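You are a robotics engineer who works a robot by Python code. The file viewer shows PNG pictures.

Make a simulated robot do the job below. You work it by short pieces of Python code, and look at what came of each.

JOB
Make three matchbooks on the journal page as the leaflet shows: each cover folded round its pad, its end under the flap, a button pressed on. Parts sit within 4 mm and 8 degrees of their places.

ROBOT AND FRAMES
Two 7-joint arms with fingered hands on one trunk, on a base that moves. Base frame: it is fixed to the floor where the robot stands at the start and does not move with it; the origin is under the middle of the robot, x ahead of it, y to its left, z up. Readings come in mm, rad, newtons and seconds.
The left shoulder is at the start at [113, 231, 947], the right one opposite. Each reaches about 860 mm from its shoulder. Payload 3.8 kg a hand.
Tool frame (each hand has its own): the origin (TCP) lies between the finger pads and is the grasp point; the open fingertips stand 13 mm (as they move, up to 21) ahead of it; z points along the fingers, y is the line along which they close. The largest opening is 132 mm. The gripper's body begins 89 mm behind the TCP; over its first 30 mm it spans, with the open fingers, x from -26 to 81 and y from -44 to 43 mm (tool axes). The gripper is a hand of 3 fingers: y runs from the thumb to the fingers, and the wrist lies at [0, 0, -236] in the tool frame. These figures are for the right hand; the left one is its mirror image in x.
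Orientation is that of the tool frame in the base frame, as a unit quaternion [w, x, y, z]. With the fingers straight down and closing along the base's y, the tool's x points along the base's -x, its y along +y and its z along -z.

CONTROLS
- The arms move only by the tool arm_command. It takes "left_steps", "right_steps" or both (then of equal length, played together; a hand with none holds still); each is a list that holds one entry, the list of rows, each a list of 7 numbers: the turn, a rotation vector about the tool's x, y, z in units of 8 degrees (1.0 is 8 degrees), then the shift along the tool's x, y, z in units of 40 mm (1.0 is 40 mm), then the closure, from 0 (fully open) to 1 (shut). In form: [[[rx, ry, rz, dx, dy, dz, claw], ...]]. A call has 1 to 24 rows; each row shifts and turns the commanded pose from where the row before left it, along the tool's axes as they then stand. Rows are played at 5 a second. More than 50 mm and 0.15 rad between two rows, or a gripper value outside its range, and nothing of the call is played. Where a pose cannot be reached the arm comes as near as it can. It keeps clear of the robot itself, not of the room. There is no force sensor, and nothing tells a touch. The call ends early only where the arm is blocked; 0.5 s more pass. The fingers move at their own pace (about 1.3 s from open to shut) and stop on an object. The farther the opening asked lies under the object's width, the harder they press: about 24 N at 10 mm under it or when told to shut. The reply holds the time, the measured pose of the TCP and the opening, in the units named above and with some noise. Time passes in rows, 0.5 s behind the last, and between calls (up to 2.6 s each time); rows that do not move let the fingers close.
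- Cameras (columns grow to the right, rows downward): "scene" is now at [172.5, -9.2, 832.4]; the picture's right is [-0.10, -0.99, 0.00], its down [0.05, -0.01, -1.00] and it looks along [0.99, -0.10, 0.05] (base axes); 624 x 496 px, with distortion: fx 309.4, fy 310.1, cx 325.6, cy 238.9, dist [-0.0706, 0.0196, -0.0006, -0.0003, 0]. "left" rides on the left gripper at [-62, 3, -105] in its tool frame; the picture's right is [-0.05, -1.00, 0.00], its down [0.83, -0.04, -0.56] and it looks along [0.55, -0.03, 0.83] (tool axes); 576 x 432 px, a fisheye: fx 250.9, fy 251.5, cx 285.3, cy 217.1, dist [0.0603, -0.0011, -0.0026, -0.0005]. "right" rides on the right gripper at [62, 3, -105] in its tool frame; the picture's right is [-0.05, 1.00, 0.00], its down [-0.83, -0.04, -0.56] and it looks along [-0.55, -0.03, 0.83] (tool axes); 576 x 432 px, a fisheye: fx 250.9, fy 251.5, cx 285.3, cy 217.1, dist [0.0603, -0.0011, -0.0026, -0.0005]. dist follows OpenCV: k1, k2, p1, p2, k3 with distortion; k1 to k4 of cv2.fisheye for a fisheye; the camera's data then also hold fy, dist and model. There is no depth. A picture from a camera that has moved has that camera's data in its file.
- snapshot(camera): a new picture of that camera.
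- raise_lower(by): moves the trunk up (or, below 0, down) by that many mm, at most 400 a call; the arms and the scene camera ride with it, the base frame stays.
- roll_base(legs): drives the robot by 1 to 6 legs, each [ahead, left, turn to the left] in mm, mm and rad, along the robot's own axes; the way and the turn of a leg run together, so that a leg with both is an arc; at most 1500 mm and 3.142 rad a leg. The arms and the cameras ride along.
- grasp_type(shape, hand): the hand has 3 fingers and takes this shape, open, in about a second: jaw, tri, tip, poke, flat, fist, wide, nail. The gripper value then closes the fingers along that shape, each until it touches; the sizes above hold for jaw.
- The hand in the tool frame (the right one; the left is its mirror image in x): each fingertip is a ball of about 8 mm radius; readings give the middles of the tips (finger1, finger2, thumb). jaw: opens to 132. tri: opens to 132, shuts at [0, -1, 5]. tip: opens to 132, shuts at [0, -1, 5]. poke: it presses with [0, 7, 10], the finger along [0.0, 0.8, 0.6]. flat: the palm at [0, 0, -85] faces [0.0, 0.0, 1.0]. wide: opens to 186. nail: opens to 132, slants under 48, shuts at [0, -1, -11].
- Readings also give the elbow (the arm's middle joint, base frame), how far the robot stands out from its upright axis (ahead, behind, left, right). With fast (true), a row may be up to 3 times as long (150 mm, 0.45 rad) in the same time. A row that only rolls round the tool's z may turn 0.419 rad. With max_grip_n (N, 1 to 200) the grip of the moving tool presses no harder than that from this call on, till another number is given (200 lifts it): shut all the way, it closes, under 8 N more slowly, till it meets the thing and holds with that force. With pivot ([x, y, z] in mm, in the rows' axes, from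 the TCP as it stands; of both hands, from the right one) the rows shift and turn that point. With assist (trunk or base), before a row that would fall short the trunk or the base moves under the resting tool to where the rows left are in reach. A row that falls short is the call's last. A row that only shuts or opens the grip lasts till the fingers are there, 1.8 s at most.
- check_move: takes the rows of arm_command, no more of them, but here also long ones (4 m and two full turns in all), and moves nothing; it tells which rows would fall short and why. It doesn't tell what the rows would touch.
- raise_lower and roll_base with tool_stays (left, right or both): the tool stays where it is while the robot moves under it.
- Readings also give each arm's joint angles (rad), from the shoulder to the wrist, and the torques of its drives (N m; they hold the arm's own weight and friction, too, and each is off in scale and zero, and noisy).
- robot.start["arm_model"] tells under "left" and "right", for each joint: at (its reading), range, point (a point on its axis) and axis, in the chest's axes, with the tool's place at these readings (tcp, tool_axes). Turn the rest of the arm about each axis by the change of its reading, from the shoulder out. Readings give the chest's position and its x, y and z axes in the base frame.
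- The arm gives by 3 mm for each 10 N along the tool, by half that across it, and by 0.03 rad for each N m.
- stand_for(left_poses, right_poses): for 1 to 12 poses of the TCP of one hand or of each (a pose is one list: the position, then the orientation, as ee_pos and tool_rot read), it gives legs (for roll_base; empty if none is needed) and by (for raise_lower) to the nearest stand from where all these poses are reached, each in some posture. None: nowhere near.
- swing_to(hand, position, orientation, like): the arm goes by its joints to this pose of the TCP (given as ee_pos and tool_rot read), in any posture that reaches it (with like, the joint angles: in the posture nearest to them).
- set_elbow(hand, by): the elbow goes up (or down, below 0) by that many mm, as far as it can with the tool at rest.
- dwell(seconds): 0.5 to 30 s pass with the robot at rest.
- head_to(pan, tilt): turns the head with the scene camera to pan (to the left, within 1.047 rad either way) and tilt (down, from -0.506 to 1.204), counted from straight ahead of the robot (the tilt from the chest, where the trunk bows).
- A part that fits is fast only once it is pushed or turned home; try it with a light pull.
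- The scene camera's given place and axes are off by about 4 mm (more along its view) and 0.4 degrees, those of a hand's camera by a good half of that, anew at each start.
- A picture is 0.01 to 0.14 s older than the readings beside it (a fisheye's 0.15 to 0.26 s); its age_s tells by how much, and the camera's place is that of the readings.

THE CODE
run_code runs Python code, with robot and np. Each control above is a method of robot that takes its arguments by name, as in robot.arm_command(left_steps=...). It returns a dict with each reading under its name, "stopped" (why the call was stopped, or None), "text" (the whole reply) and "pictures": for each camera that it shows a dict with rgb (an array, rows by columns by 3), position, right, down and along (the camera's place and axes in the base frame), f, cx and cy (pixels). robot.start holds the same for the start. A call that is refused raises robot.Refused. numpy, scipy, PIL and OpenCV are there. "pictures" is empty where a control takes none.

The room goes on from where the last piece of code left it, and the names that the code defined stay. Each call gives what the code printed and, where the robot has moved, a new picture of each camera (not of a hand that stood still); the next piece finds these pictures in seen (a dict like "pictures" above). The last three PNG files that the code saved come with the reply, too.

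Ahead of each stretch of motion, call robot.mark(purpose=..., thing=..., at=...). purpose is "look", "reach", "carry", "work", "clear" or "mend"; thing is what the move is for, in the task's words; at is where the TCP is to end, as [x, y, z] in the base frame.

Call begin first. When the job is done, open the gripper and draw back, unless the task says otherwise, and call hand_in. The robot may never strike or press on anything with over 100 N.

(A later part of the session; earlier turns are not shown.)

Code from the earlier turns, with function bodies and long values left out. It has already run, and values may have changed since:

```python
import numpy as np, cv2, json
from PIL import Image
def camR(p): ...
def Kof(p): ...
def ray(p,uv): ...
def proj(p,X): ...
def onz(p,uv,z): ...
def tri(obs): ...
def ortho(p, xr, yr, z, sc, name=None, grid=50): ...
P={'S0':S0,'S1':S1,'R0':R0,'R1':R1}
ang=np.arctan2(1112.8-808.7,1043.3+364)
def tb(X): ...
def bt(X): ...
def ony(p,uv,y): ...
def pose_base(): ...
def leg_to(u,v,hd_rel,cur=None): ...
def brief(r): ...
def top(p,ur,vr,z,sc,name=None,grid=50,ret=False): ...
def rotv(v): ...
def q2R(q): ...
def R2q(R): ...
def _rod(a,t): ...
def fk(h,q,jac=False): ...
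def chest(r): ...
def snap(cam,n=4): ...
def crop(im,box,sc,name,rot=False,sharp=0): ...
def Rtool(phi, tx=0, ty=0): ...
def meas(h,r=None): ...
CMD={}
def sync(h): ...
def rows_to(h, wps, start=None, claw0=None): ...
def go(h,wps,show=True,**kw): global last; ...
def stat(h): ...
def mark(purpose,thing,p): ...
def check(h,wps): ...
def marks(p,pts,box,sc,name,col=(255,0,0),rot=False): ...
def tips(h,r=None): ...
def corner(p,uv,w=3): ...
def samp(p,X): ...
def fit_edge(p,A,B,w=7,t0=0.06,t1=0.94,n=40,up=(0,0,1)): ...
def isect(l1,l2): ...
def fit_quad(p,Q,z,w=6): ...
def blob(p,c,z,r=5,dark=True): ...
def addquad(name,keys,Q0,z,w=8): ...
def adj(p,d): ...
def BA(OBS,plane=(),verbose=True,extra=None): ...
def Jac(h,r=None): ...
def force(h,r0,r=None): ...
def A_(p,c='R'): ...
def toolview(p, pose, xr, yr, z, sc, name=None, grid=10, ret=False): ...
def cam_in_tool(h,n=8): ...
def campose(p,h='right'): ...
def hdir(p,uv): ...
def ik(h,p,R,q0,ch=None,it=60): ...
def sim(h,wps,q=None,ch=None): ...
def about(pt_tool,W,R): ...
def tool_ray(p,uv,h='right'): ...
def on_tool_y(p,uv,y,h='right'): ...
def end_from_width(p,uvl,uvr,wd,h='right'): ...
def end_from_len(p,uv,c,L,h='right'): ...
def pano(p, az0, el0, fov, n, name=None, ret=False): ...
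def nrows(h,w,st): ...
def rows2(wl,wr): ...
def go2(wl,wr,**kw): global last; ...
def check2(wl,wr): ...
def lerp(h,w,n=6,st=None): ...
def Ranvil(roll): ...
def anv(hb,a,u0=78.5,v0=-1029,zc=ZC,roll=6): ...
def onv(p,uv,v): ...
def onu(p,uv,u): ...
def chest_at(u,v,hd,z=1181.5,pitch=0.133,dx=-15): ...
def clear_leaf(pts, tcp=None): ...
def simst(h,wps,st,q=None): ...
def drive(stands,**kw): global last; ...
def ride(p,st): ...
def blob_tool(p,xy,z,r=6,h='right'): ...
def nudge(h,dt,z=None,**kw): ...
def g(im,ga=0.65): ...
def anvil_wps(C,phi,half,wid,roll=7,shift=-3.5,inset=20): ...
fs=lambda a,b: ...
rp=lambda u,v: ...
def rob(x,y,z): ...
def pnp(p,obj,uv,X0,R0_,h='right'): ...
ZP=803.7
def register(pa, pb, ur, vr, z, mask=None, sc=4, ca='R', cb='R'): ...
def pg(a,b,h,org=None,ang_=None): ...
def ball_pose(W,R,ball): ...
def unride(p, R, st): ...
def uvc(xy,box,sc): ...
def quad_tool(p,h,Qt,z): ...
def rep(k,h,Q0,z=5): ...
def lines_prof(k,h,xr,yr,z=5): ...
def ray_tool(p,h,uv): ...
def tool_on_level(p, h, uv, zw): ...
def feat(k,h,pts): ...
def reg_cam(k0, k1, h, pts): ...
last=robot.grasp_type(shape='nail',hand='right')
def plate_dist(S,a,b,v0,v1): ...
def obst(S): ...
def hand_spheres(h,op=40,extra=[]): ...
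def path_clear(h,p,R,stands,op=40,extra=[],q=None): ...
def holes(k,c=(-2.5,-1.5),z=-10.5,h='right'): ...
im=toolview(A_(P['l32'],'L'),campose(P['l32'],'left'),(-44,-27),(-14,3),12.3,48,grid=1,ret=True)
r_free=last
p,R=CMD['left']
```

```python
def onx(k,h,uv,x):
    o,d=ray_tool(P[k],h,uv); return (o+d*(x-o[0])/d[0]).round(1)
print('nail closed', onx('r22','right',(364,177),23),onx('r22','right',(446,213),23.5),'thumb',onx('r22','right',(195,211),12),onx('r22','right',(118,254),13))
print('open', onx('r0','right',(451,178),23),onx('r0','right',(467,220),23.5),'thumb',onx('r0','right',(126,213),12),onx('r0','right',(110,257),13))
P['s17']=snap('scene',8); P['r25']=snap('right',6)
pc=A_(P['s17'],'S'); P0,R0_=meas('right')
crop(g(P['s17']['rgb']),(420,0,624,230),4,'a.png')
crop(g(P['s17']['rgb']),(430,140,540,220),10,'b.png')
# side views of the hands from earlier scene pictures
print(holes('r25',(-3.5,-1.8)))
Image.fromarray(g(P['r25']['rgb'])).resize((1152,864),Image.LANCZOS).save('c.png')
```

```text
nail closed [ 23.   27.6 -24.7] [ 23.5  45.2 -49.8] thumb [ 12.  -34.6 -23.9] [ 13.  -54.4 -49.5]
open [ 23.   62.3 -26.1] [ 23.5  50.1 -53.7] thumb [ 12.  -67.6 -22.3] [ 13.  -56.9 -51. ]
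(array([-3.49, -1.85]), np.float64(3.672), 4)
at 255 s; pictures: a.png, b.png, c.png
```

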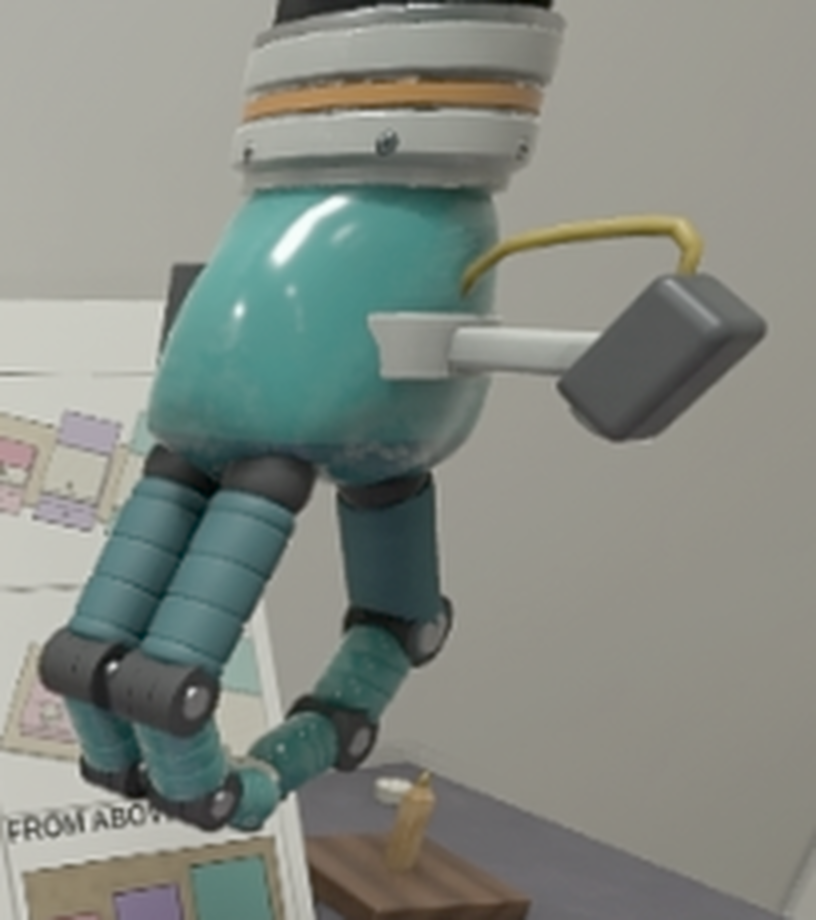

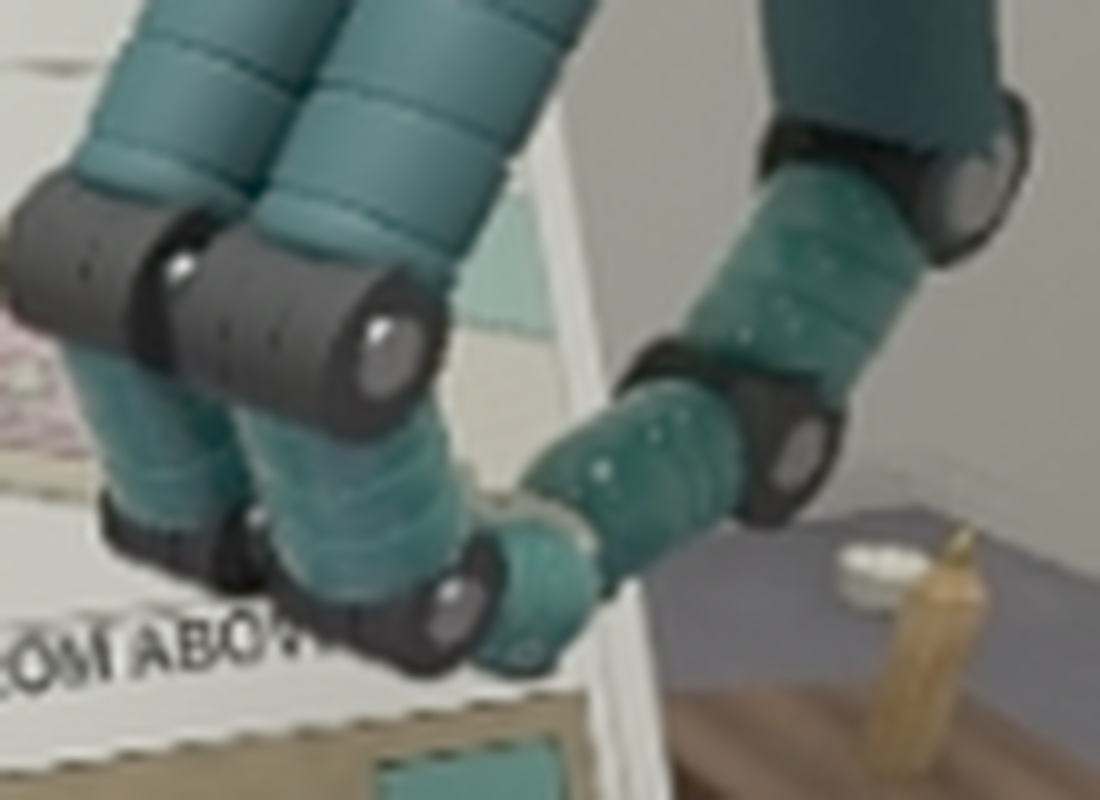

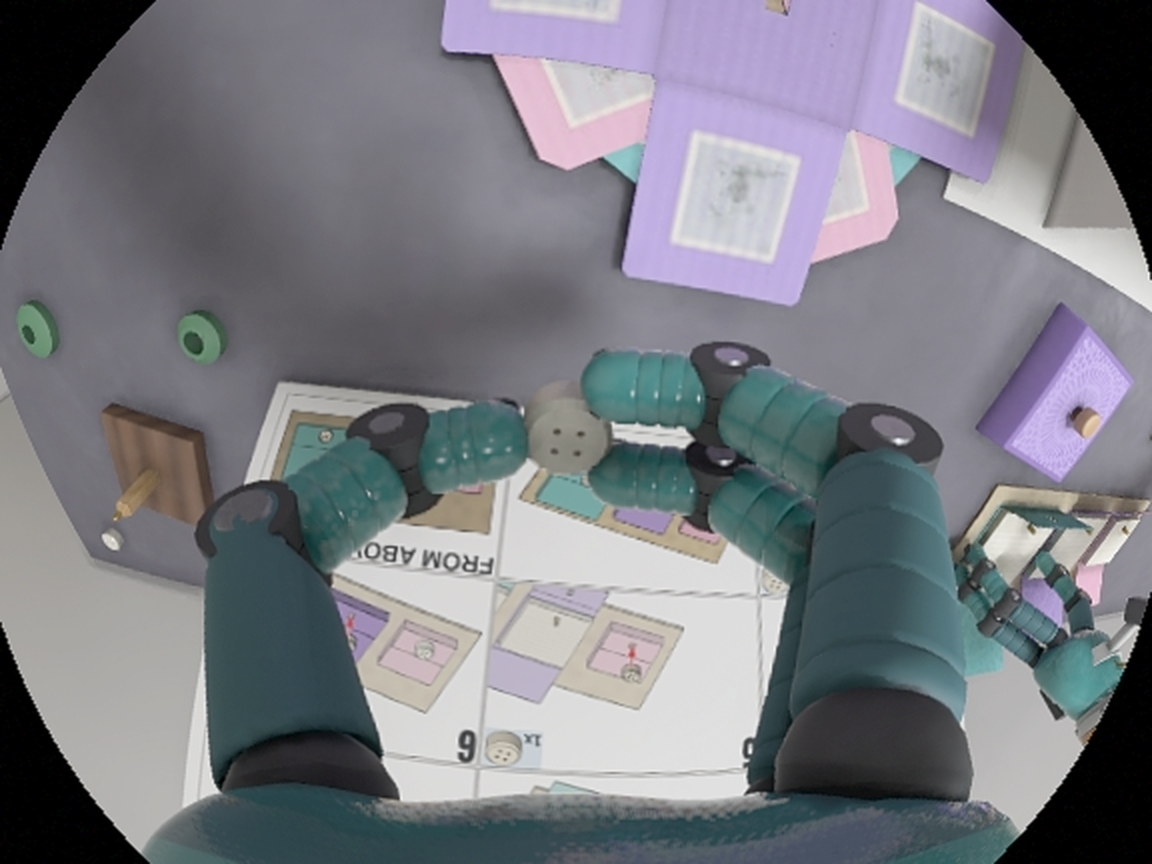

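```python
def seg(a,b,r0,r1,n): 
    return [tuple(np.array(a)+(np.array(b)-np.array(a))*t)+(r0+(r1-r0)*t,) for t in np.linspace(0,1,n)]
GEO={'open':dict(f=[(74,5),(65,-19),(53,-49)],t=[(-75,4.5),(-69,-19),(-58,-48)]),
     'nail':dict(f=[(11,-10.5),(29,-22),(47,-47)],t=[(-16.5,-12.4),(-35,-21),(-55,-47)])}
def hand_model(h,shape):
    sx=1 if h=='right' else -1; S=[]; G=GEO[shape]
    for x,ch,rr,by in((12,G['f'],(8,9,10),22),(-12,G['f'],(8,9,10),22),(0,G['t'],(9,10,11),-25)):
        pt=[(x,y,z) for y,z in ch]+[(x,by,-92)]
        S+=seg(pt[0],pt[1],rr[0],rr[0],5)+seg(pt[1],pt[2],rr[1],rr[1],5)+seg(pt[2],pt[3],rr[2],rr[2],6)
        for k in(1,2):
            for dx in(-2.5,2.5): S.append((x+dx,pt[k][1],pt[k][2],rr[k]+0.5))
    for y in(-16,0,16):
        for z in(-112,-130): S.append((0,y,z,29))
    S+=[(0,0,-155,38),(0,0,-175,42),(0,0,-200,40),(0,0,-236,52)]
    S+=[(sx*68,3,-112,24),(sx*40,0,-118,12),(sx*52,0,-140,10),(-sx*32,0,-135,20)]
    return np.array(S,float)
HM={(h,s):hand_model(h,s) for h in('left','right') for s in GEO}
def place(M,p,R): return np.c_[np.array(p)+M[:,:3]@R.T,M[:,3]]
def gap(A,B):
    D=np.linalg.norm(A[:,None,:3]-B[None,:,:3],axis=-1)-A[:,None,3]-B[None,:,3]; i,j=np.unravel_index(D.argmin(),D.shape); return D[i,j],i,j
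def Rlean(phi,fw=0,lf=0):
    # yaw phi, then lean the wrist toward the robot (fw) and to the left (lf), degrees
    return rotv([np.radians(-lf),0,0])@rotv([0,np.radians(-fw),0])@Rtool(phi)
print(Rlean(-90,10,0)@np.array([0,0,-236.]),Rlean(-90,0,10)@np.array([0,0,-236.]))
FB=np.array([-12,74,5.])   # left hand: finger on the camera side
BT=np.array([-1.5,-1.0,-1.5])  # button underside in the right tool frame
pin=np.array([441,-355,ZP])
for ph_r in(90,105,120,135):
    Rr=Rtool(ph_r); A=place(HM['right','nail'],about(BT,pin+[0,0,11.5],Rr),Rr)
    out=[]
    for ph_l,fw,lf in((-90,0,0),(-90,8,0),(-75,0,0),(-75,8,0),(-60,0,0),(-105,10,0),(-90,15,0)):
        Rl=Rlean(ph_l,fw,lf); row=[]
        for a,b in((34,10),(34,20),(38,10),(38,20)):
            pl=about(FB,pin+[a,b,19],Rl); B=place(HM['left','open'],pl,Rl); d,i,j=gap(A,B); row.append(round(d))
        out.append(((ph_l,fw),row))
    print(ph_r,out)
```

```text
[-40.981   0.    232.415] [  0.     40.981 232.415]
90 [((-90, 0), [-7, 1, -5, 3]), ((-90, 8), [-19, -9, -18, -8]), ((-75, 0), [-15, -5, -13, -4]), ((-75, 8), [-20, -11, -20, -10]), ((-60, 0), [-23, -13, -23, -13]), ((-105, 10), [-22, -12, -20, -11]), ((-90, 15), [-19, -12, -20, -10])]
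105 [((-90, 0), [-7, 2, -5, 4]), ((-90, 8), [-18, -9, -18, -8]), ((-75, 0), [-14, -5, -13, -4]), ((-75, 8), [-19, -9, -19, -9]), ((-60, 0), [-23, -13, -22, -12]), ((-105, 10), [-21, -12, -20, -10]), ((-90, 15), [-19, -9, -19, -10])]
120 [((-90, 0), [-6, 2, -4, 4]), ((-90, 8), [-18, -8, -17, -7]), ((-75, 0), [-14, -4, -13, -3]), ((-75, 8), [-19, -9, -19, -9]), ((-60, 0), [-22, -12, -22, -12]), ((-105, 10), [-21, -11, -19, -10]), ((-90, 15), [-18, -9, -19, -9])]
135 [((-90, 0), [-6, 3, -4, 5]), ((-90, 8), [-17, -8, -17, -7]), ((-75, 0), [-13, -4, -12, -3]), ((-75, 8), [-18, -8, -18, -8]), ((-60, 0), [-22, -12, -21, -12]), ((-105, 10), [-20, -11, -19, -10]), ((-90, 15), [-18, -8, -18, -9])]
at 255 s; pictures: none, as the robot has not moved
```

```python
GEO['wide']=dict(f=[(102,-13),(85,-31),(62,-53)],t=[(-102,-14),(-85,-31),(-63,-52)])
def hand_model(h,shape):
    sx=1 if h=='right' else -1; S=[]; G=GEO[shape] if isinstance(shape,str) else shape
    for x,ch,rr,by in((12,G['f'],(8,9,10),22),(-12,G['f'],(8,9,10),22),(0,G['t'],(9,10,11),-25)):
        pt=[(x,y,z) for y,z in ch]+[(x,by,-92)]
        S+=seg(pt[0],pt[1],rr[0],rr[0],5)+seg(pt[1],pt[2],rr[1],rr[1],5)+seg(pt[2],pt[3],rr[2],rr[2],6)
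        for k in(1,2):
            for dx in(-2.5,2.5): S.append((x+dx,pt[k][1],pt[k][2],rr[k]+0.5))
    for y in(-16,0,16):
        for z in(-112,-130): S.append((0,y,z,29))
    S+=[(0,0,-155,34),(0,0,-175,36),(0,0,-200,32),(0,0,-236,42)]
    S+=[(sx*68,3,-112,24),(sx*40,0,-118,12),(sx*52,0,-140,10),(-sx*32,0,-135,20)]
    return np.array(S,float)
HM={(h,s):hand_model(h,s) for h in('left','right') for s in GEO}
for shape in('open','wide'):
  FB=np.r_[-12,GEO[shape]['f'][0]]
  for ph_r in(90,110):
    Rr=Rtool(ph_r); A=place(HM['right','nail'],about(BT,pin+[0,0,11.5],Rr),Rr)
    out=[]
    for ph_l,fw,lf in((-90,0,0),(-90,10,0),(-75,0,0),(-75,10,0),(-105,10,0),(-100,18,0)):
        Rl=Rlean(ph_l,fw,lf); row=[]
        for a,b in((34,0),(34,15),(38,0),(38,15)):
            pl=about(FB,pin+[a,b,19],Rl); B=place(HM['left',shape],pl,Rl); d,i,j=gap(A,B); row.append(round(d))
        out.append(((ph_l,fw),row))
    print(shape,ph_r,out)
print(robot.start['arm_model']['left'])
```

```text
open 90 [((-90, 0), [4, 1, 4, 5]), ((-90, 10), [-10, -8, -9, -4]), ((-75, 0), [-5, -4, -3, 0]), ((-75, 10), [-15, -12, -13, -9]), ((-105, 10), [-11, -3, -9, 1]), ((-100, 18), [-15, -11, -13, -8])]
open 110 [((-90, 0), [2, 12, 3, 16]), ((-90, 10), [-9, 5, -9, 6]), ((-75, 0), [-3, 9, -6, 7]), ((-75, 10), [-11, -1, -9, 3]), ((-105, 10), [-10, 4, -9, 5]), ((-100, 18), [-11, 2, -12, 3])]
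wide 90 [((-90, 0), [-1, -1, 3, 3]), ((-90, 10), [-7, -7, -3, -4]), ((-75, 0), [-8, -11, -5, -8]), ((-75, 10), [-15, -16, -12, -14]), ((-105, 10), [3, 2, 6, 5]), ((-100, 18), [-6, -6, -2, -3])]
wide 110 [((-90, 0), [13, 11, 17, 15]), ((-90, 10), [9, 8, 13, 12]), ((-75, 0), [7, 5, 10, 9]), ((-75, 10), [-1, -2, 2, 2]), ((-105, 10), [14, 12, 18, 16]), ((-100, 18), [10, 8, 14, 12])]
{'at': [2.84366, 1.2425, -1.40063, 1.60151, -0.9423, 2.00992, -0.4585], 'range': [[-1.15192, 2.96706], [-0.40143, 2.56563], [-2.56563, 2.56563], [0.03491, 2.51327], [-2.86234, 2.86234], [-2.00713, 2.00713], [-3.00197, 3.00197]], 'point': [[20.0, 173.9, 0.0], [26.0, 231.1, 38.1], [42.7, 289.8, 113.2], [83.8, 403.3, 306.1], [95.3, 343.2, 384.9], [108.8, 179.0, 502.3], [141.7, 179.0, 458.3]], 'axis': [[0.0, -0.9553, -0.2955], [-0.9559, -0.0868, 0.2805], [-0.1726, -0.6068, -0.7759], [0.9823, -0.0483, -0.1808], [-0.0669, 0.8116, -0.5803], [0.7188, 0.4426, 0.5361], [-0.5979, 0.0, 0.8016]], 'slides': [False, False, False, False, False, False, False], 'tcp': [250.2, 179.0, 312.9], 'tool_axes': [[-0.8016, -0.0001, -0.5979], [0.0, 1.0, -0.0001], [0.5979, 0.0, -0.8016]]}
at 255 s; pictures: none, as the robot has not moved
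```

```python
for xf in(-20,-21.5,-23):
    print(xf,onx('l24','left',(143,185),xf),onx('l24','left',(116,224),xf-1.5),'thumb',onx('l24','left',(416,213),xf/2+0.5),onx('l24','left',(452,259),xf/2-1), '| nail',onx('r22','right',(364,177),-xf),onx('r22','right',(446,213),-xf+1.5))
crop(g(P['s15']['rgb']),(150,200,300,330),6,'a.png')
```

```text
-20 [-20.   56.8 -21.4] [-21.5  51.2 -50.8] thumb [ -9.5 -62.3 -16.5] [-11.  -62.1 -49.4] | nail [ 20.   29.7 -18.3] [ 21.5  47.6 -46.8]
-21.5 [-21.5  54.9 -24.4] [-23.   49.4 -52.8] thumb [-10.2 -61.4 -17.8] [-11.8 -61.2 -50.2] | nail [ 21.5  28.6 -21.5] [ 23.   45.8 -49. ]
-23 [-23.   52.9 -27.3] [-24.5  47.6 -54.8] thumb [-11.  -60.5 -19. ] [-12.5 -60.3 -51. ] | nail [ 23.   27.6 -24.7] [ 24.5  44.  -51.2]
at 255 s; pictures: a.png
```

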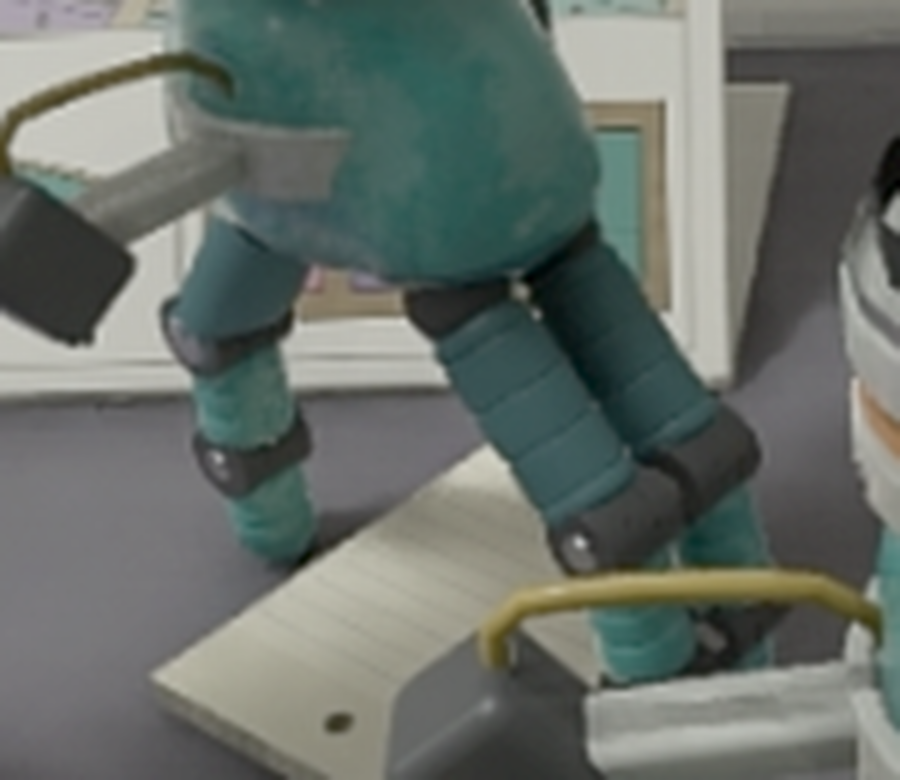

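```python
def side_fit(k,h,pin_uv,pts):
    # pts: name -> (pixel, b offset from the pin); returns (a,h) by cutting the ray with the plane at that b
    pc=A_(P[k],h[0].upper()); pn=tb(onz(pc,np.array(pin_uv,float),821.2)); out={}
    for nm,(uv,b) in pts.items():
        X=onv(pc,np.array(uv,float),pn[1]+b); out[nm]=(round(X[0]-pn[0],1),round(X[2]-ZP,1))
    return pn.round(1),out
crop(g(P['r16']['rgb']),(70,10,460,290),3,'a.png')
crop(g(P['l21']['rgb']),(20,30,380,290),3,'b.png')
```

```text
at 255 s; pictures: a.png, b.png
```

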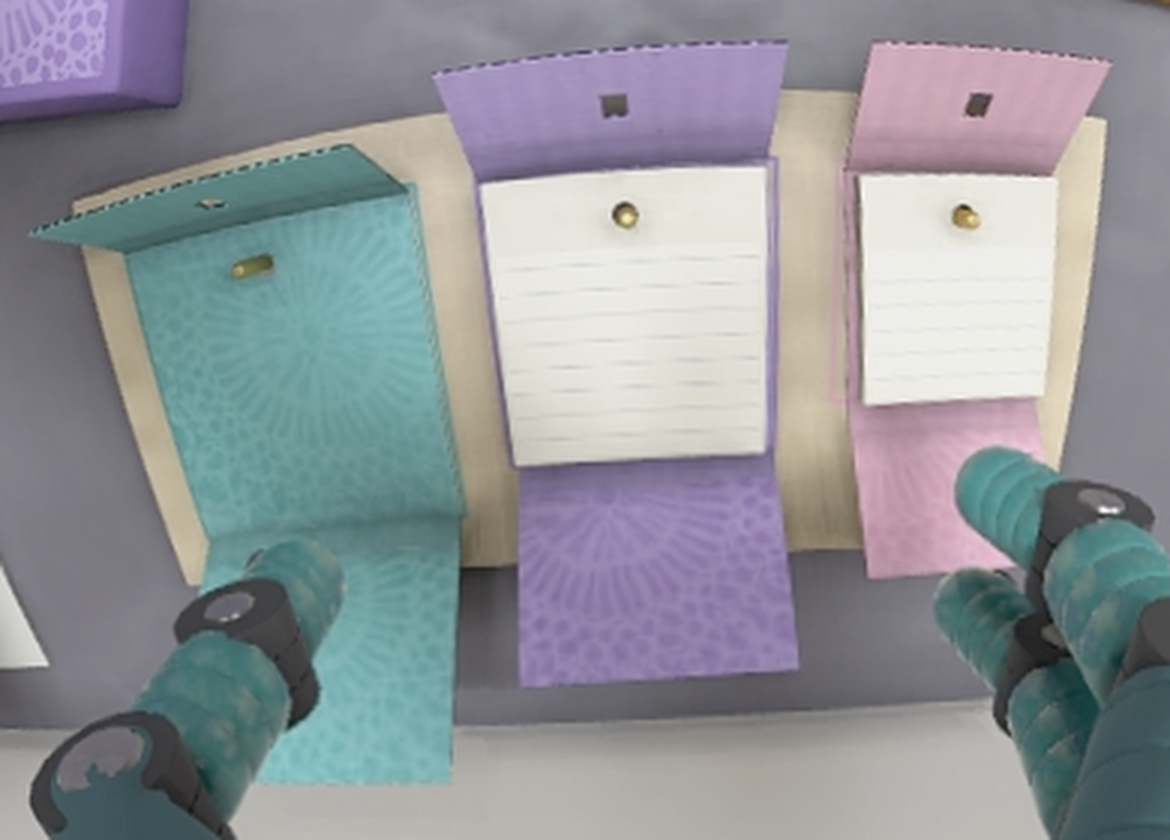

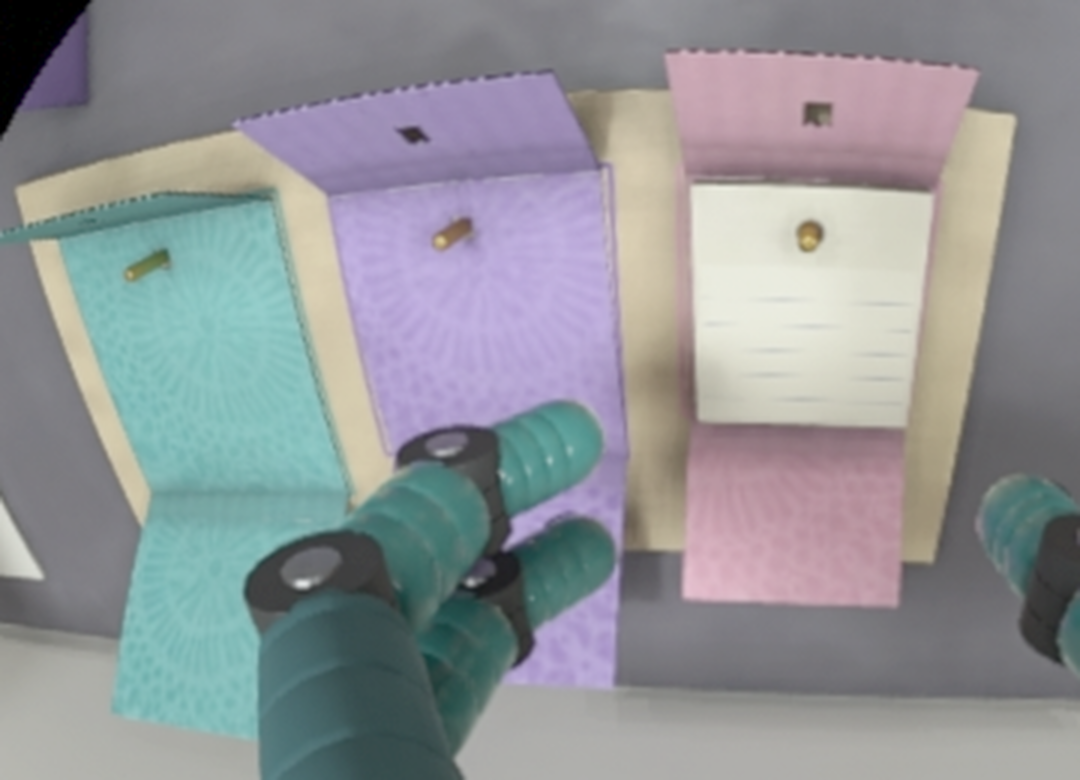

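```python
def edge_by_width(k,h,box,sc,pinpx,c1,c2,W):
    pc=A_(P[k],h[0].upper()); f=lambda q:uvc(q,np.array(box),sc)
    pn=tb(onz(pc,f(pinpx),821.2)); zs=np.arange(805,900,0.25)
    w=[np.linalg.norm(onz(pc,f(c1),z)-onz(pc,f(c2),z)) for z in zs]; z=zs[np.argmin(np.abs(np.array(w)-W))]
    m=(tb(onz(pc,f(c1),z))+tb(onz(pc,f(c2),z)))/2
    return np.round([m[0]-pn[0],m[1]-pn[1],z-ZP],1)
print('purple panel',edge_by_width('r16','right',(70,10),3,(625,215),(522,686),(799,668),78.3))
print('purple flap',edge_by_width('r16','right',(70,10),3,(625,215),(433,73),(788,41),78.3))
print('pink flap',edge_by_width('r16','right',(70,10),3,(971,222),(873,43),(1111,62),62.3))
print('teal flap',edge_by_width('r16','right',(70,10),3,(238,271),(31,234),(350,145),94))
print('pink panel',edge_by_width('l21','left',(20,30),3,(808,240),(683,598),(899,607),62.3))
print('pink flap',edge_by_width('l21','left',(20,30),3,(808,240),(666,51),(979,70),62.3))
print('purple flap',edge_by_width('l21','left',(20,30),3,(441,241),(234,124),(553,71),78.3))
print('teal panel',edge_by_width('l30b','left',(0,0),1,(296.5,79.3),(211,330),(356,332),94))
print('pink panel',edge_by_width('l17','left',(0,0),1,(293.7,87.5),(236.5,252),(332,255.5),62.3))
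```

```text
purple panel [118.2   1.7  52. ]
purple flap [-38.8  -0.6  36.3]
pink flap [-43.8  -0.6  31.8]
teal flap [-25.    0.7  42.8]
pink panel [98.7  0.7 31.5]
pink flap [-42.1   0.7  29.5]
purple flap [-37.7  -2.8  33. ]
teal panel [137.8  -0.6  66.3]
pink panel [98.1  0.3 31.3]
at 255 s; pictures: none, as the robot has not moved
```

```python
GEO['j108']=dict(f=[(62,5),(60,-19),(54,-49)],t=[(-63,4.5),(-62,-18),(-60,-49)])
HM['left','j108']=hand_model('left','j108')
COV=dict(pink=dict(c=55.5,L=42.5,W=62.3,th0=20,ft0=25),purple=dict(c=70.5,L=61,W=78.3,th0=26,ft0=30.5),teal=dict(c=86.5,L=75,W=94,th0=28,ft0=41))
def chain(c,L,th,sg=1):
    t=np.radians(th); c2=np.array([c+sg*11.5*np.cos(t),0.3+11.5*np.sin(t)]); d=np.array([sg*np.cos(2*t),np.sin(2*t)]); n=np.array([sg*np.sin(2*t),-np.cos(2*t)])
    return c2,d,n,c2+L*d
FB=np.array([-12,62,5.]); 
def W_(pin,a,b,h,pa=-0.5):
    t=np.radians(pa); return np.array([pin[0]+a*np.cos(t)-b*np.sin(t),pin[1]+a*np.sin(t)+b*np.cos(t),ZP+h])
def panel_path(nm,pin,a_end,b_end,phi0=-30,phi1=-92,lf=3,db=0,ths=None):
    C=COV[nm]; s_end=C['c']-a_end; sv=s_end-5; out=[]; th0=C['th0']
    ths=ths or [th0,th0+(45-th0)*.25,th0+(45-th0)*.5,th0+(45-th0)*.75,45,52,59,66,73,80,86,90]
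    hv=chain(C['c'],C['L'],45)[0][1]+sv; h0=chain(C['c'],C['L'],th0)[3][1]-10
    for th in ths:
        c2,d,n,tip=chain(C['c'],C['L'],th)
        if th<=45:
            f=(th-th0)/(45-th0); ball=np.array([tip[0]+8.3,h0+(hv-h0)*f+(7+0.25*max(0,h0-hv))*np.sin(np.pi*f**0.8)])
        else: ball=c2+(sv+5*(th-45)/45)*d+8.0*n
        phi=np.interp(th,[th0,45,75,90],[phi0,(phi0+phi1)/2,phi1,phi1]); out.append([th,ball[0],ball[1],phi,n[0] if th>45 else 1.])
    out=np.array(out); dpsi=np.r_[0,np.diff(np.radians(out[:,3]))]; b=np.cumsum(8*out[:,4]*dpsi)+db*np.clip((out[:,0]-55)/30,0,1); b=b-b[-1]+b_end
    wps=[]
    for (th,a,h,phi,_),bb in zip(out,b):
        R=Rlean(phi,0,lf*np.clip((th-60)/25,0,1)); wps.append(dict(p=about(FB,W_(pin,a,bb,h),R),R=R,ball=(round(a,1),round(bb,1),round(h,1)),th=round(th,1)))
    return wps
BT=np.array([-1.35,-1.8,-3.2]); RB=np.array([-12.9,10,-10.8])
def flap_path(nm,pin,psi=10,Hend=21,ths=None):
    C=COV[nm]; th0=C['ft0']; R=Rtool(89.5+psi); lead=(R@(RB-BT))[0]; up=(R@(RB-BT))[2]; wps=[]
    ths=ths or ([th0,(th0+45)/2] if th0<38 else [th0])+[45,53,61,68,74]
    for th in ths:
        c2,d,n,tip=chain(-12.5,32,th,-1)
        if th<=45: ball=np.array([tip[0]-8.3,min(tip[1]-10,26)])
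        else: ball=c2+np.interp(th,[45,74],[17.5,25])*d+8*n
        a,H=ball[0]-lead,ball[1]-up
        if a>-16: H=max(H,Hend+0.5)
        wps.append(dict(p=about(BT,W_(pin,a,0,H),R),R=R,btn=(round(a,1),round(H,1)),th=th))
    wps.append(dict(p=about(BT,W_(pin,0,0,Hend),R),R=R,btn=(0,Hend),th=79))
    return wps
pin=np.array([443,-356.])
pp=panel_path('pink',pin,38,20,db=-2.4); print([(w['th'],w['ball']) for w in pp])
fp=flap_path('pink',pin); print([(w['th'],w['btn']) for w in fp])
for psi in(10,16,22):
    Rr=Rtool(89.5+psi); 
    for ae,be in((36,20),(38,20),(40,20)):
        w=panel_path('pink',pin,ae,be)[-1]; B=place(HM['left','j108'],w['p']-[0,0,2.5],w['R'])
        print(psi,ae,be,[ (round(d),i,j) for d,i,j in [gap(place(HM['right','nail'],about(BT,W_(pin,a,0,H),Rr),Rr),B) for a,H in((-30,20),(0,21),(0,11.5))]])
STP=(-100,-312,-5)
print('left'); simst('left',[pp[i] for i in(0,2,4,8,11)],STP)
print('right'); simst('right',[fp[0],fp[-1],dict(p=fp[-1]['p']-[0,0,10],R=fp[-1]['R'])],STP)
```

```text
[(np.float64(20.0), (np.float64(107.2), np.float64(30.0), np.float64(21.6))), (np.float64(26.2), (np.float64(100.0), np.float64(28.9), np.float64(27.6))), (np.float64(32.5), (np.float64(91.5), np.float64(27.8), np.float64(28.2))), (np.float64(38.8), (np.float64(82.0), np.float64(26.8), np.float64(25.4))), (np.float64(45.0), (np.float64(71.9), np.float64(25.7), np.float64(20.9))), (np.float64(52.0), (np.float64(67.1), np.float64(24.7), np.float64(24.2))), (np.float64(59.0), (np.float64(61.9), np.float64(23.5), np.float64(26.3))), (np.float64(66.0), (np.float64(56.2), np.float64(22.2), np.float64(27.2))), (np.float64(73.0), (np.float64(50.4), np.float64(21.1), np.float64(26.7))), (np.float64(80.0), (np.float64(44.8), np.float64(20.4), np.float64(24.7))), (np.float64(86.0),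 (np.float64(40.5), np.float64(20.0), np.float64(22.1))), (np.float64(90.0), (np.float64(38.0), np.float64(20.0), np.float64(19.8)))]
[(25, (np.float64(-61.2), np.float64(12.1))), (35.0, (np.float64(-50.6), np.float64(18.4))), (45, (np.float64(-38.4), np.float64(18.4))), (53, (np.float64(-31.2), np.float64(22.9))), (61, (np.float64(-22.8), np.float64(25.3))), (68, (np.float64(-14.9), np.float64(25.4))), (74, (np.float64(-8.2), np.float64(23.8))), (79, (0, 21))]
10 36 20 [(18, np.int64(64), np.int64(70)), (9, np.int64(36), np.int64(36)), (11, np.int64(36), np.int64(36))]
10 38 20 [(19, np.int64(64), np.int64(70)), (10, np.int64(36), np.int64(36)), (12, np.int64(36), np.int64(36))]
10 40 20 [(19, np.int64(64), np.int64(70)), (12, np.int64(36), np.int64(36)), (14, np.int64(36), np.int64(36))]
16 36 20 [(19, np.int64(64), np.int64(70)), (12, np.int64(36), np.int64(36)), (14, np.int64(20), np.int64(20))]
16 38 20 [(20, np.int64(64), np.int64(70)), (14, np.int64(36), np.int64(36)), (16, np.int64(36), np.int64(36))]
16 40 20 [(20, np.int64(64), np.int64(70)), (16, np.int64(36), np.int64(36)), (17, np.int64(36), np.int64(36))]
22 36 20 [(20, np.int64(64), np.int64(70)), (14, np.int64(73), np.int64(65)), (14, np.int64(73), np.int64(64))]
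22 38 20 [(21, np.int64(64), np.int64(70)), (15, np.int64(73), np.int64(65)), (15, np.int64(73), np.int64(64))]
22 40 20 [(21, np.int64(64), np.int64(70)), (16, np.int64(73), np.int64(65)), (16, np.int64(73), np.int64(64))]
left
[ 503. -286.  830.] q [ 1.55  0.34 -1.53  0.66  1.69 -1.3   0.18] e 0.0 elbow [ 265. -121. 1143.] wrist [ 503. -285. 1067.] sh [ -52.  -78. 1195.] leaf 240
[ 500. -276.  837.] q [ 1.55  0.4  -1.52  0.75  1.69 -1.3  -0.05] e 0.0 elbow [ 268. -104. 1149.] wrist [ 500. -276. 1073.] sh [ -52.  -78. 1195.] leaf 253
[ 496. -271.  830.] q [ 1.54  0.42 -1.52  0.8   1.67 -1.29 -0.3 ] e 0.0 elbow [ 268.  -95. 1146.] wrist [ 496. -271. 1066.] sh [ -52.  -78. 1195.] leaf 256
[ 506. -273.  834.] q [ 1.54  0.39 -1.49  0.71  1.68 -1.29 -0.87] e 0.0 elbow [ 267. -102. 1144.] wrist [ 506. -267. 1070.] sh [ -52.  -78. 1195.] leaf 256
[ 495. -275.  825.] q [ 1.51  0.44 -1.49  0.82  1.68 -1.26 -0.86] e 0.0 elbow [ 267.  -86. 1141.] wrist [ 495. -262. 1061.] sh [ -52.  -78. 1194.] leaf 262
right
[ 380. -354.  813.] q [ 1.64  0.41 -1.72  1.28  1.68 -1.13 -0.65] e 0.0 elbow [ 229. -579. 1174.] wrist [ 380. -354. 1049.] sh [ -93. -550. 1197.] leaf 103
[ 441. -354.  822.] q [ 1.63  0.28 -1.67  0.89  1.76 -1.21 -0.92] e 0.0 elbow [ 228. -539. 1158.] wrist [ 441. -354. 1058.] sh [ -93. -550. 1197.] leaf 95
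[ 441. -354.  812.] q [ 1.61  0.26 -1.68  0.86  1.76 -1.2  -0.93] e 0.1 elbow [ 227. -536. 1151.] wrist [ 441. -354. 1048.] sh [ -93. -550. 1196.] leaf 89
at 255 s; pictures: none, as the robot has not moved
```

```python
STP=(-102,-322,-6)
p,R=CMD['left']
mark('clear','large pad',p+[-25,0,100])
wl=[dict(p=p+[0,0,25],n=1),dict(p=p+[-10,0,75],c=1-108/132,n=2),dict(p=p+[-15,-5,105],R=Rtool(-60),n=2)]
go('left',wl)
P['l35']=snap('left',4)
path_clear('left',*CMD['left'],[STP],108); path_clear('right',*CMD['right'],[STP],12)
mark('reach','pink cover',[503,-290,830])
drive([STP])
P['l36']=snap('left',4); P['r26']=snap('right',4); P['s18']=snap('scene',4)
print(holes('r26',(-3.5,-1.8)))
top(A_(P['l35'],'L'),(395,560),(-640,-300),808,3.4,'a.png',grid=20)
top(A_(P['r26'],'R'),(360,600),(-640,-260),ZP+8,3,'b.png',grid=20)
```

```text
t 256.6 left tcp [ 461.8 -563.1  929.9] err [0.1 1.  0.4] roterr [ 0.  -0.2  0. ] open 105.3 tips [[-11.7, 61.9, 5.7], [12.5, 62.3, 4.4], [0.2, -63.6, 3.9]] 
   q [1.611, 0.983, -1.529, 1.332, 1.738, -1.354, -0.133] tau [16.39, 5.35, 6.91, -1.24, 0.19, -0.08, -0.01] elbow [ 259. -353. 1227.] chest [-151. -661. 1182.]
left ik e 0.0 [ 1.61  0.98 -1.53  1.32  1.74 -1.36 -0.14] {'front': 94, 'strut': 94, 'match': 78, 'wall': 76, 'table': 115, 'base u max': -102}
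right ik e 0.0 [ 1.75  0.98 -1.66  1.57  1.79 -1.27 -1.1 ] {'front': 55, 'strut': 52, 'match': 79, 'wall': 170, 'table': 125, 'base u max': -102}
t 260.2 stopped None base uv [ -98.8 -324.1] hd -5.8 chest z 1181.1 out [620.0, 280.0, 481.0, 472.0]
  left tcp [ 473.4 -129.8  929.8] open 105.3 jaw q [1.611, 0.983, -1.527, 1.332, 1.738, -1.354, -0.133] elbow [ 243.   50. 1224.]
  right tcp [ 380.9 -560.3  940.5] open 10.0 nail q [1.745, 0.979, -1.663, 1.576, 1.792, -1.272, -1.105] elbow [ 161. -746. 1257.]
(array([-3.6 , -1.76]), np.float64(3.666), 4)
at 260 s; pictures: scene, right, left, a.png, b.png
```

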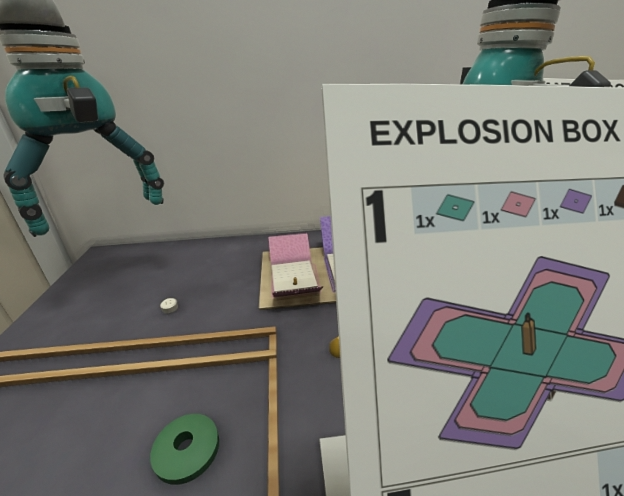

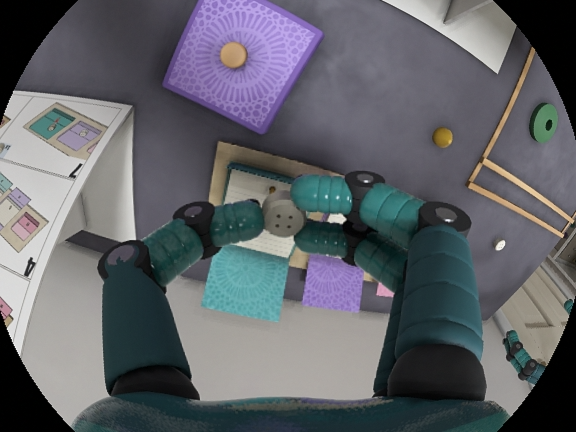

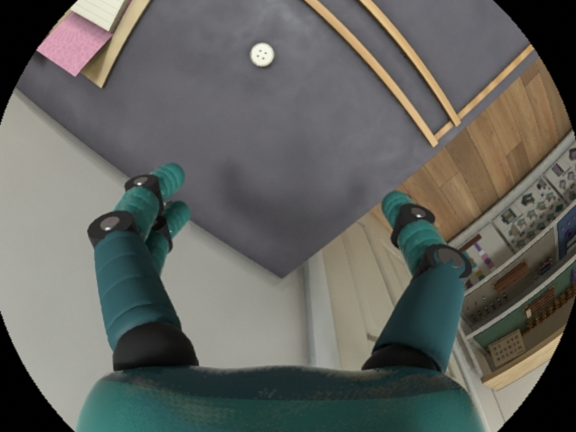

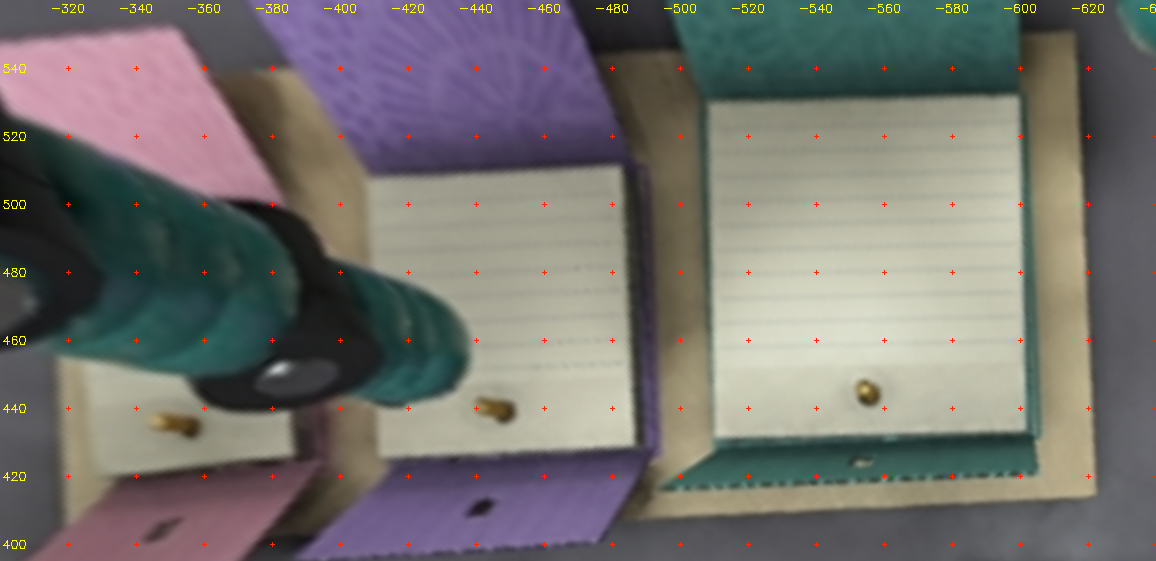

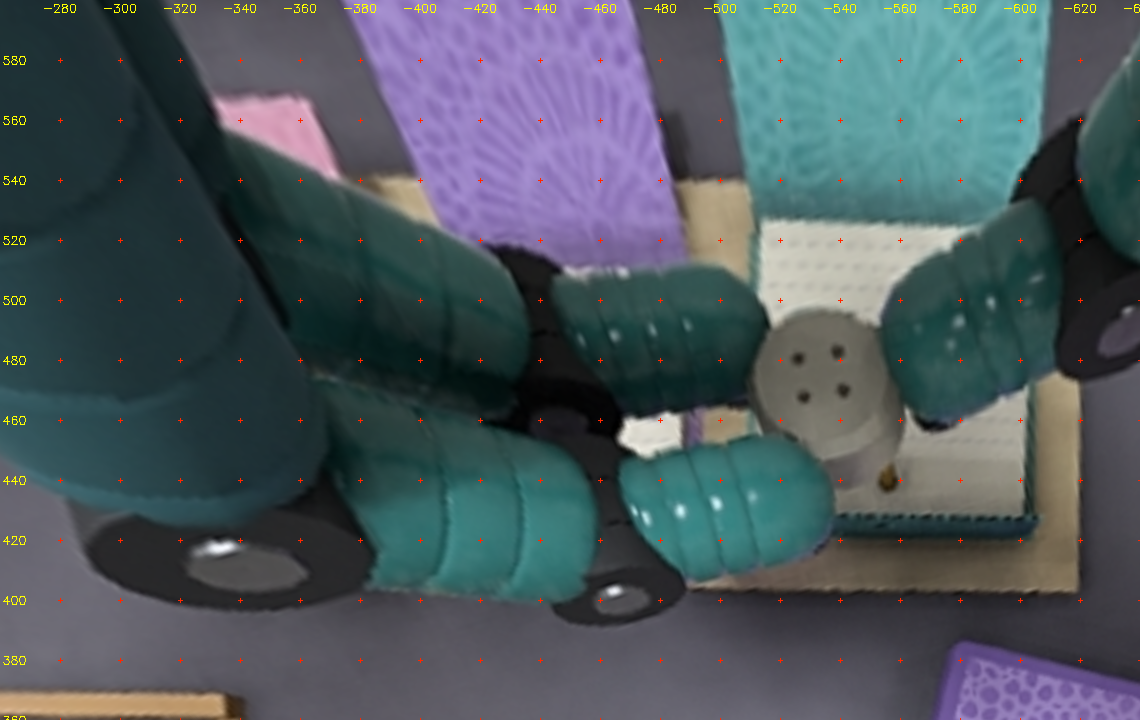

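```python
pinL=np.array([445.,-357.]); pinR=np.array([441.5,-357.])
pp=panel_path('pink',pinL,38,18,db=-2.4,phi1=-95)
Rr=Rtool(89.5+14)
wait=dict(p=about(BT,W_(pinR,-82,-22,55),Rr),R=Rr)
A=place(HM['right','nail'],wait['p'],Rr)
print([round(gap(A,place(HM['left','j108'],w['p'],w['R']))[0]) for w in pp], {k:round((d-A[:,3]).min()) for k,d in obst(A[:,:3]).items()})
pre=dict(p=pp[0]['p']+[5,0,33],R=pp[0]['R'])
b=pose_base(); st0=(*tb(b[:2]),np.degrees(b[2]-ang))
simst('left',[pre,pp[0]],st0); simst('right',lerp('right',wait,2),st0)
print(check2([pre],[wait]))
mark('reach','pink cover',pp[0]['p'])
go2([dict(pre,n=6),dict(n=1)],[dict(wait,n=6),dict(n=1)])
P['l37']=snap('left',4); P['r27']=snap('right',4); P['s19']=snap('scene',4)
top(A_(P['l37'],'L'),(390,570),(-470,-280),821.2,5,'a.png',grid=20)
top(A_(P['r27'],'R'),(360,570),(-470,-280),821.2,5,'b.png',grid=20)
```

```text
[56, 48, 45, 46, 50, 55, 60, 67, 73, 71, 67, 64] {'front': 108, 'strut': 55, 'match': 291, 'wall': 211, 'table': 57}
[ 510. -288.  863.] q [ 1.6   0.43 -1.55  0.75  1.74 -1.33  0.21] e 0.0 elbow [ 274. -116. 1167.] wrist [ 510. -288. 1100.] sh [ -47.  -92. 1196.] leaf 254
[ 505. -288.  830.] q [ 1.55  0.4  -1.56  0.73  1.72 -1.28  0.21] e 0.0 elbow [ 272. -119. 1148.] wrist [ 505. -288. 1067.] sh [ -47.  -91. 1195.] leaf 244
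[ 369. -469.  898.] q [ 1.74  0.76 -1.69  1.58  1.73 -1.2  -0.83] e 0.0 elbow [ 199. -692. 1238.] wrist [ 369. -469. 1134.] sh [ -95. -562. 1199.] leaf 148
[ 358. -377.  856.] q [ 1.72  0.51 -1.7   1.47  1.69 -1.16 -0.64] e 0.0 elbow [ 224. -618. 1208.] wrist [ 358. -377. 1092.] sh [ -95. -562. 1198.] leaf 125
5 rows
every row is in reach
left fingertips at the last pose, as now bent (base frame): [[1422.0, 159.0, 858.0], [1430.0, 182.0, 859.0], [1307.0, 209.0, 859.0]]
right fingertips at the last pose, as now bent (base frame): [[1222.0, 76.0, 866.0], [1243.0, 87.0, 866.0], [1245.0, 56.0, 867.0]]
t 262.1 left tcp [ 507.3 -287.3  864.5] err [-2.5  0.8  1.2] roterr [ 0.2 -0.1 -0.2] open 105.3 tips [[-11.7, 61.9, 5.7], [12.5, 62.3, 4.4], [0.2, -63.6, 3.9]] 
   q [1.595, 0.422, -1.522, 0.747, 1.71, -1.34, 0.204] tau [17.61, 5.57, 5.0, -1.08, 0.11, -0.03, -0.04] elbow [ 272. -117. 1164.] chest [-116. -321. 1182.]
t 262.1 right tcp [ 357.8 -376.5  856.3] err [0.2 0.4 0.8] roterr [ 0.  -0.1  0.3] open 9.9 tips [[12.6, 11.9, -11.1], [-11.6, 11.5, -10.7], [0.7, -16.5, -12.4]] 
   q [1.709, 0.51, -1.691, 1.461, 1.677, -1.168, -0.644] tau [16.49, 4.58, 6.78, 0.76, -0.25, 0.06, 0.13] elbow [ 221. -620. 1205.] chest [-116. -321. 1182.]
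at 262 s; pictures: scene, right, left, a.png, b.png
```

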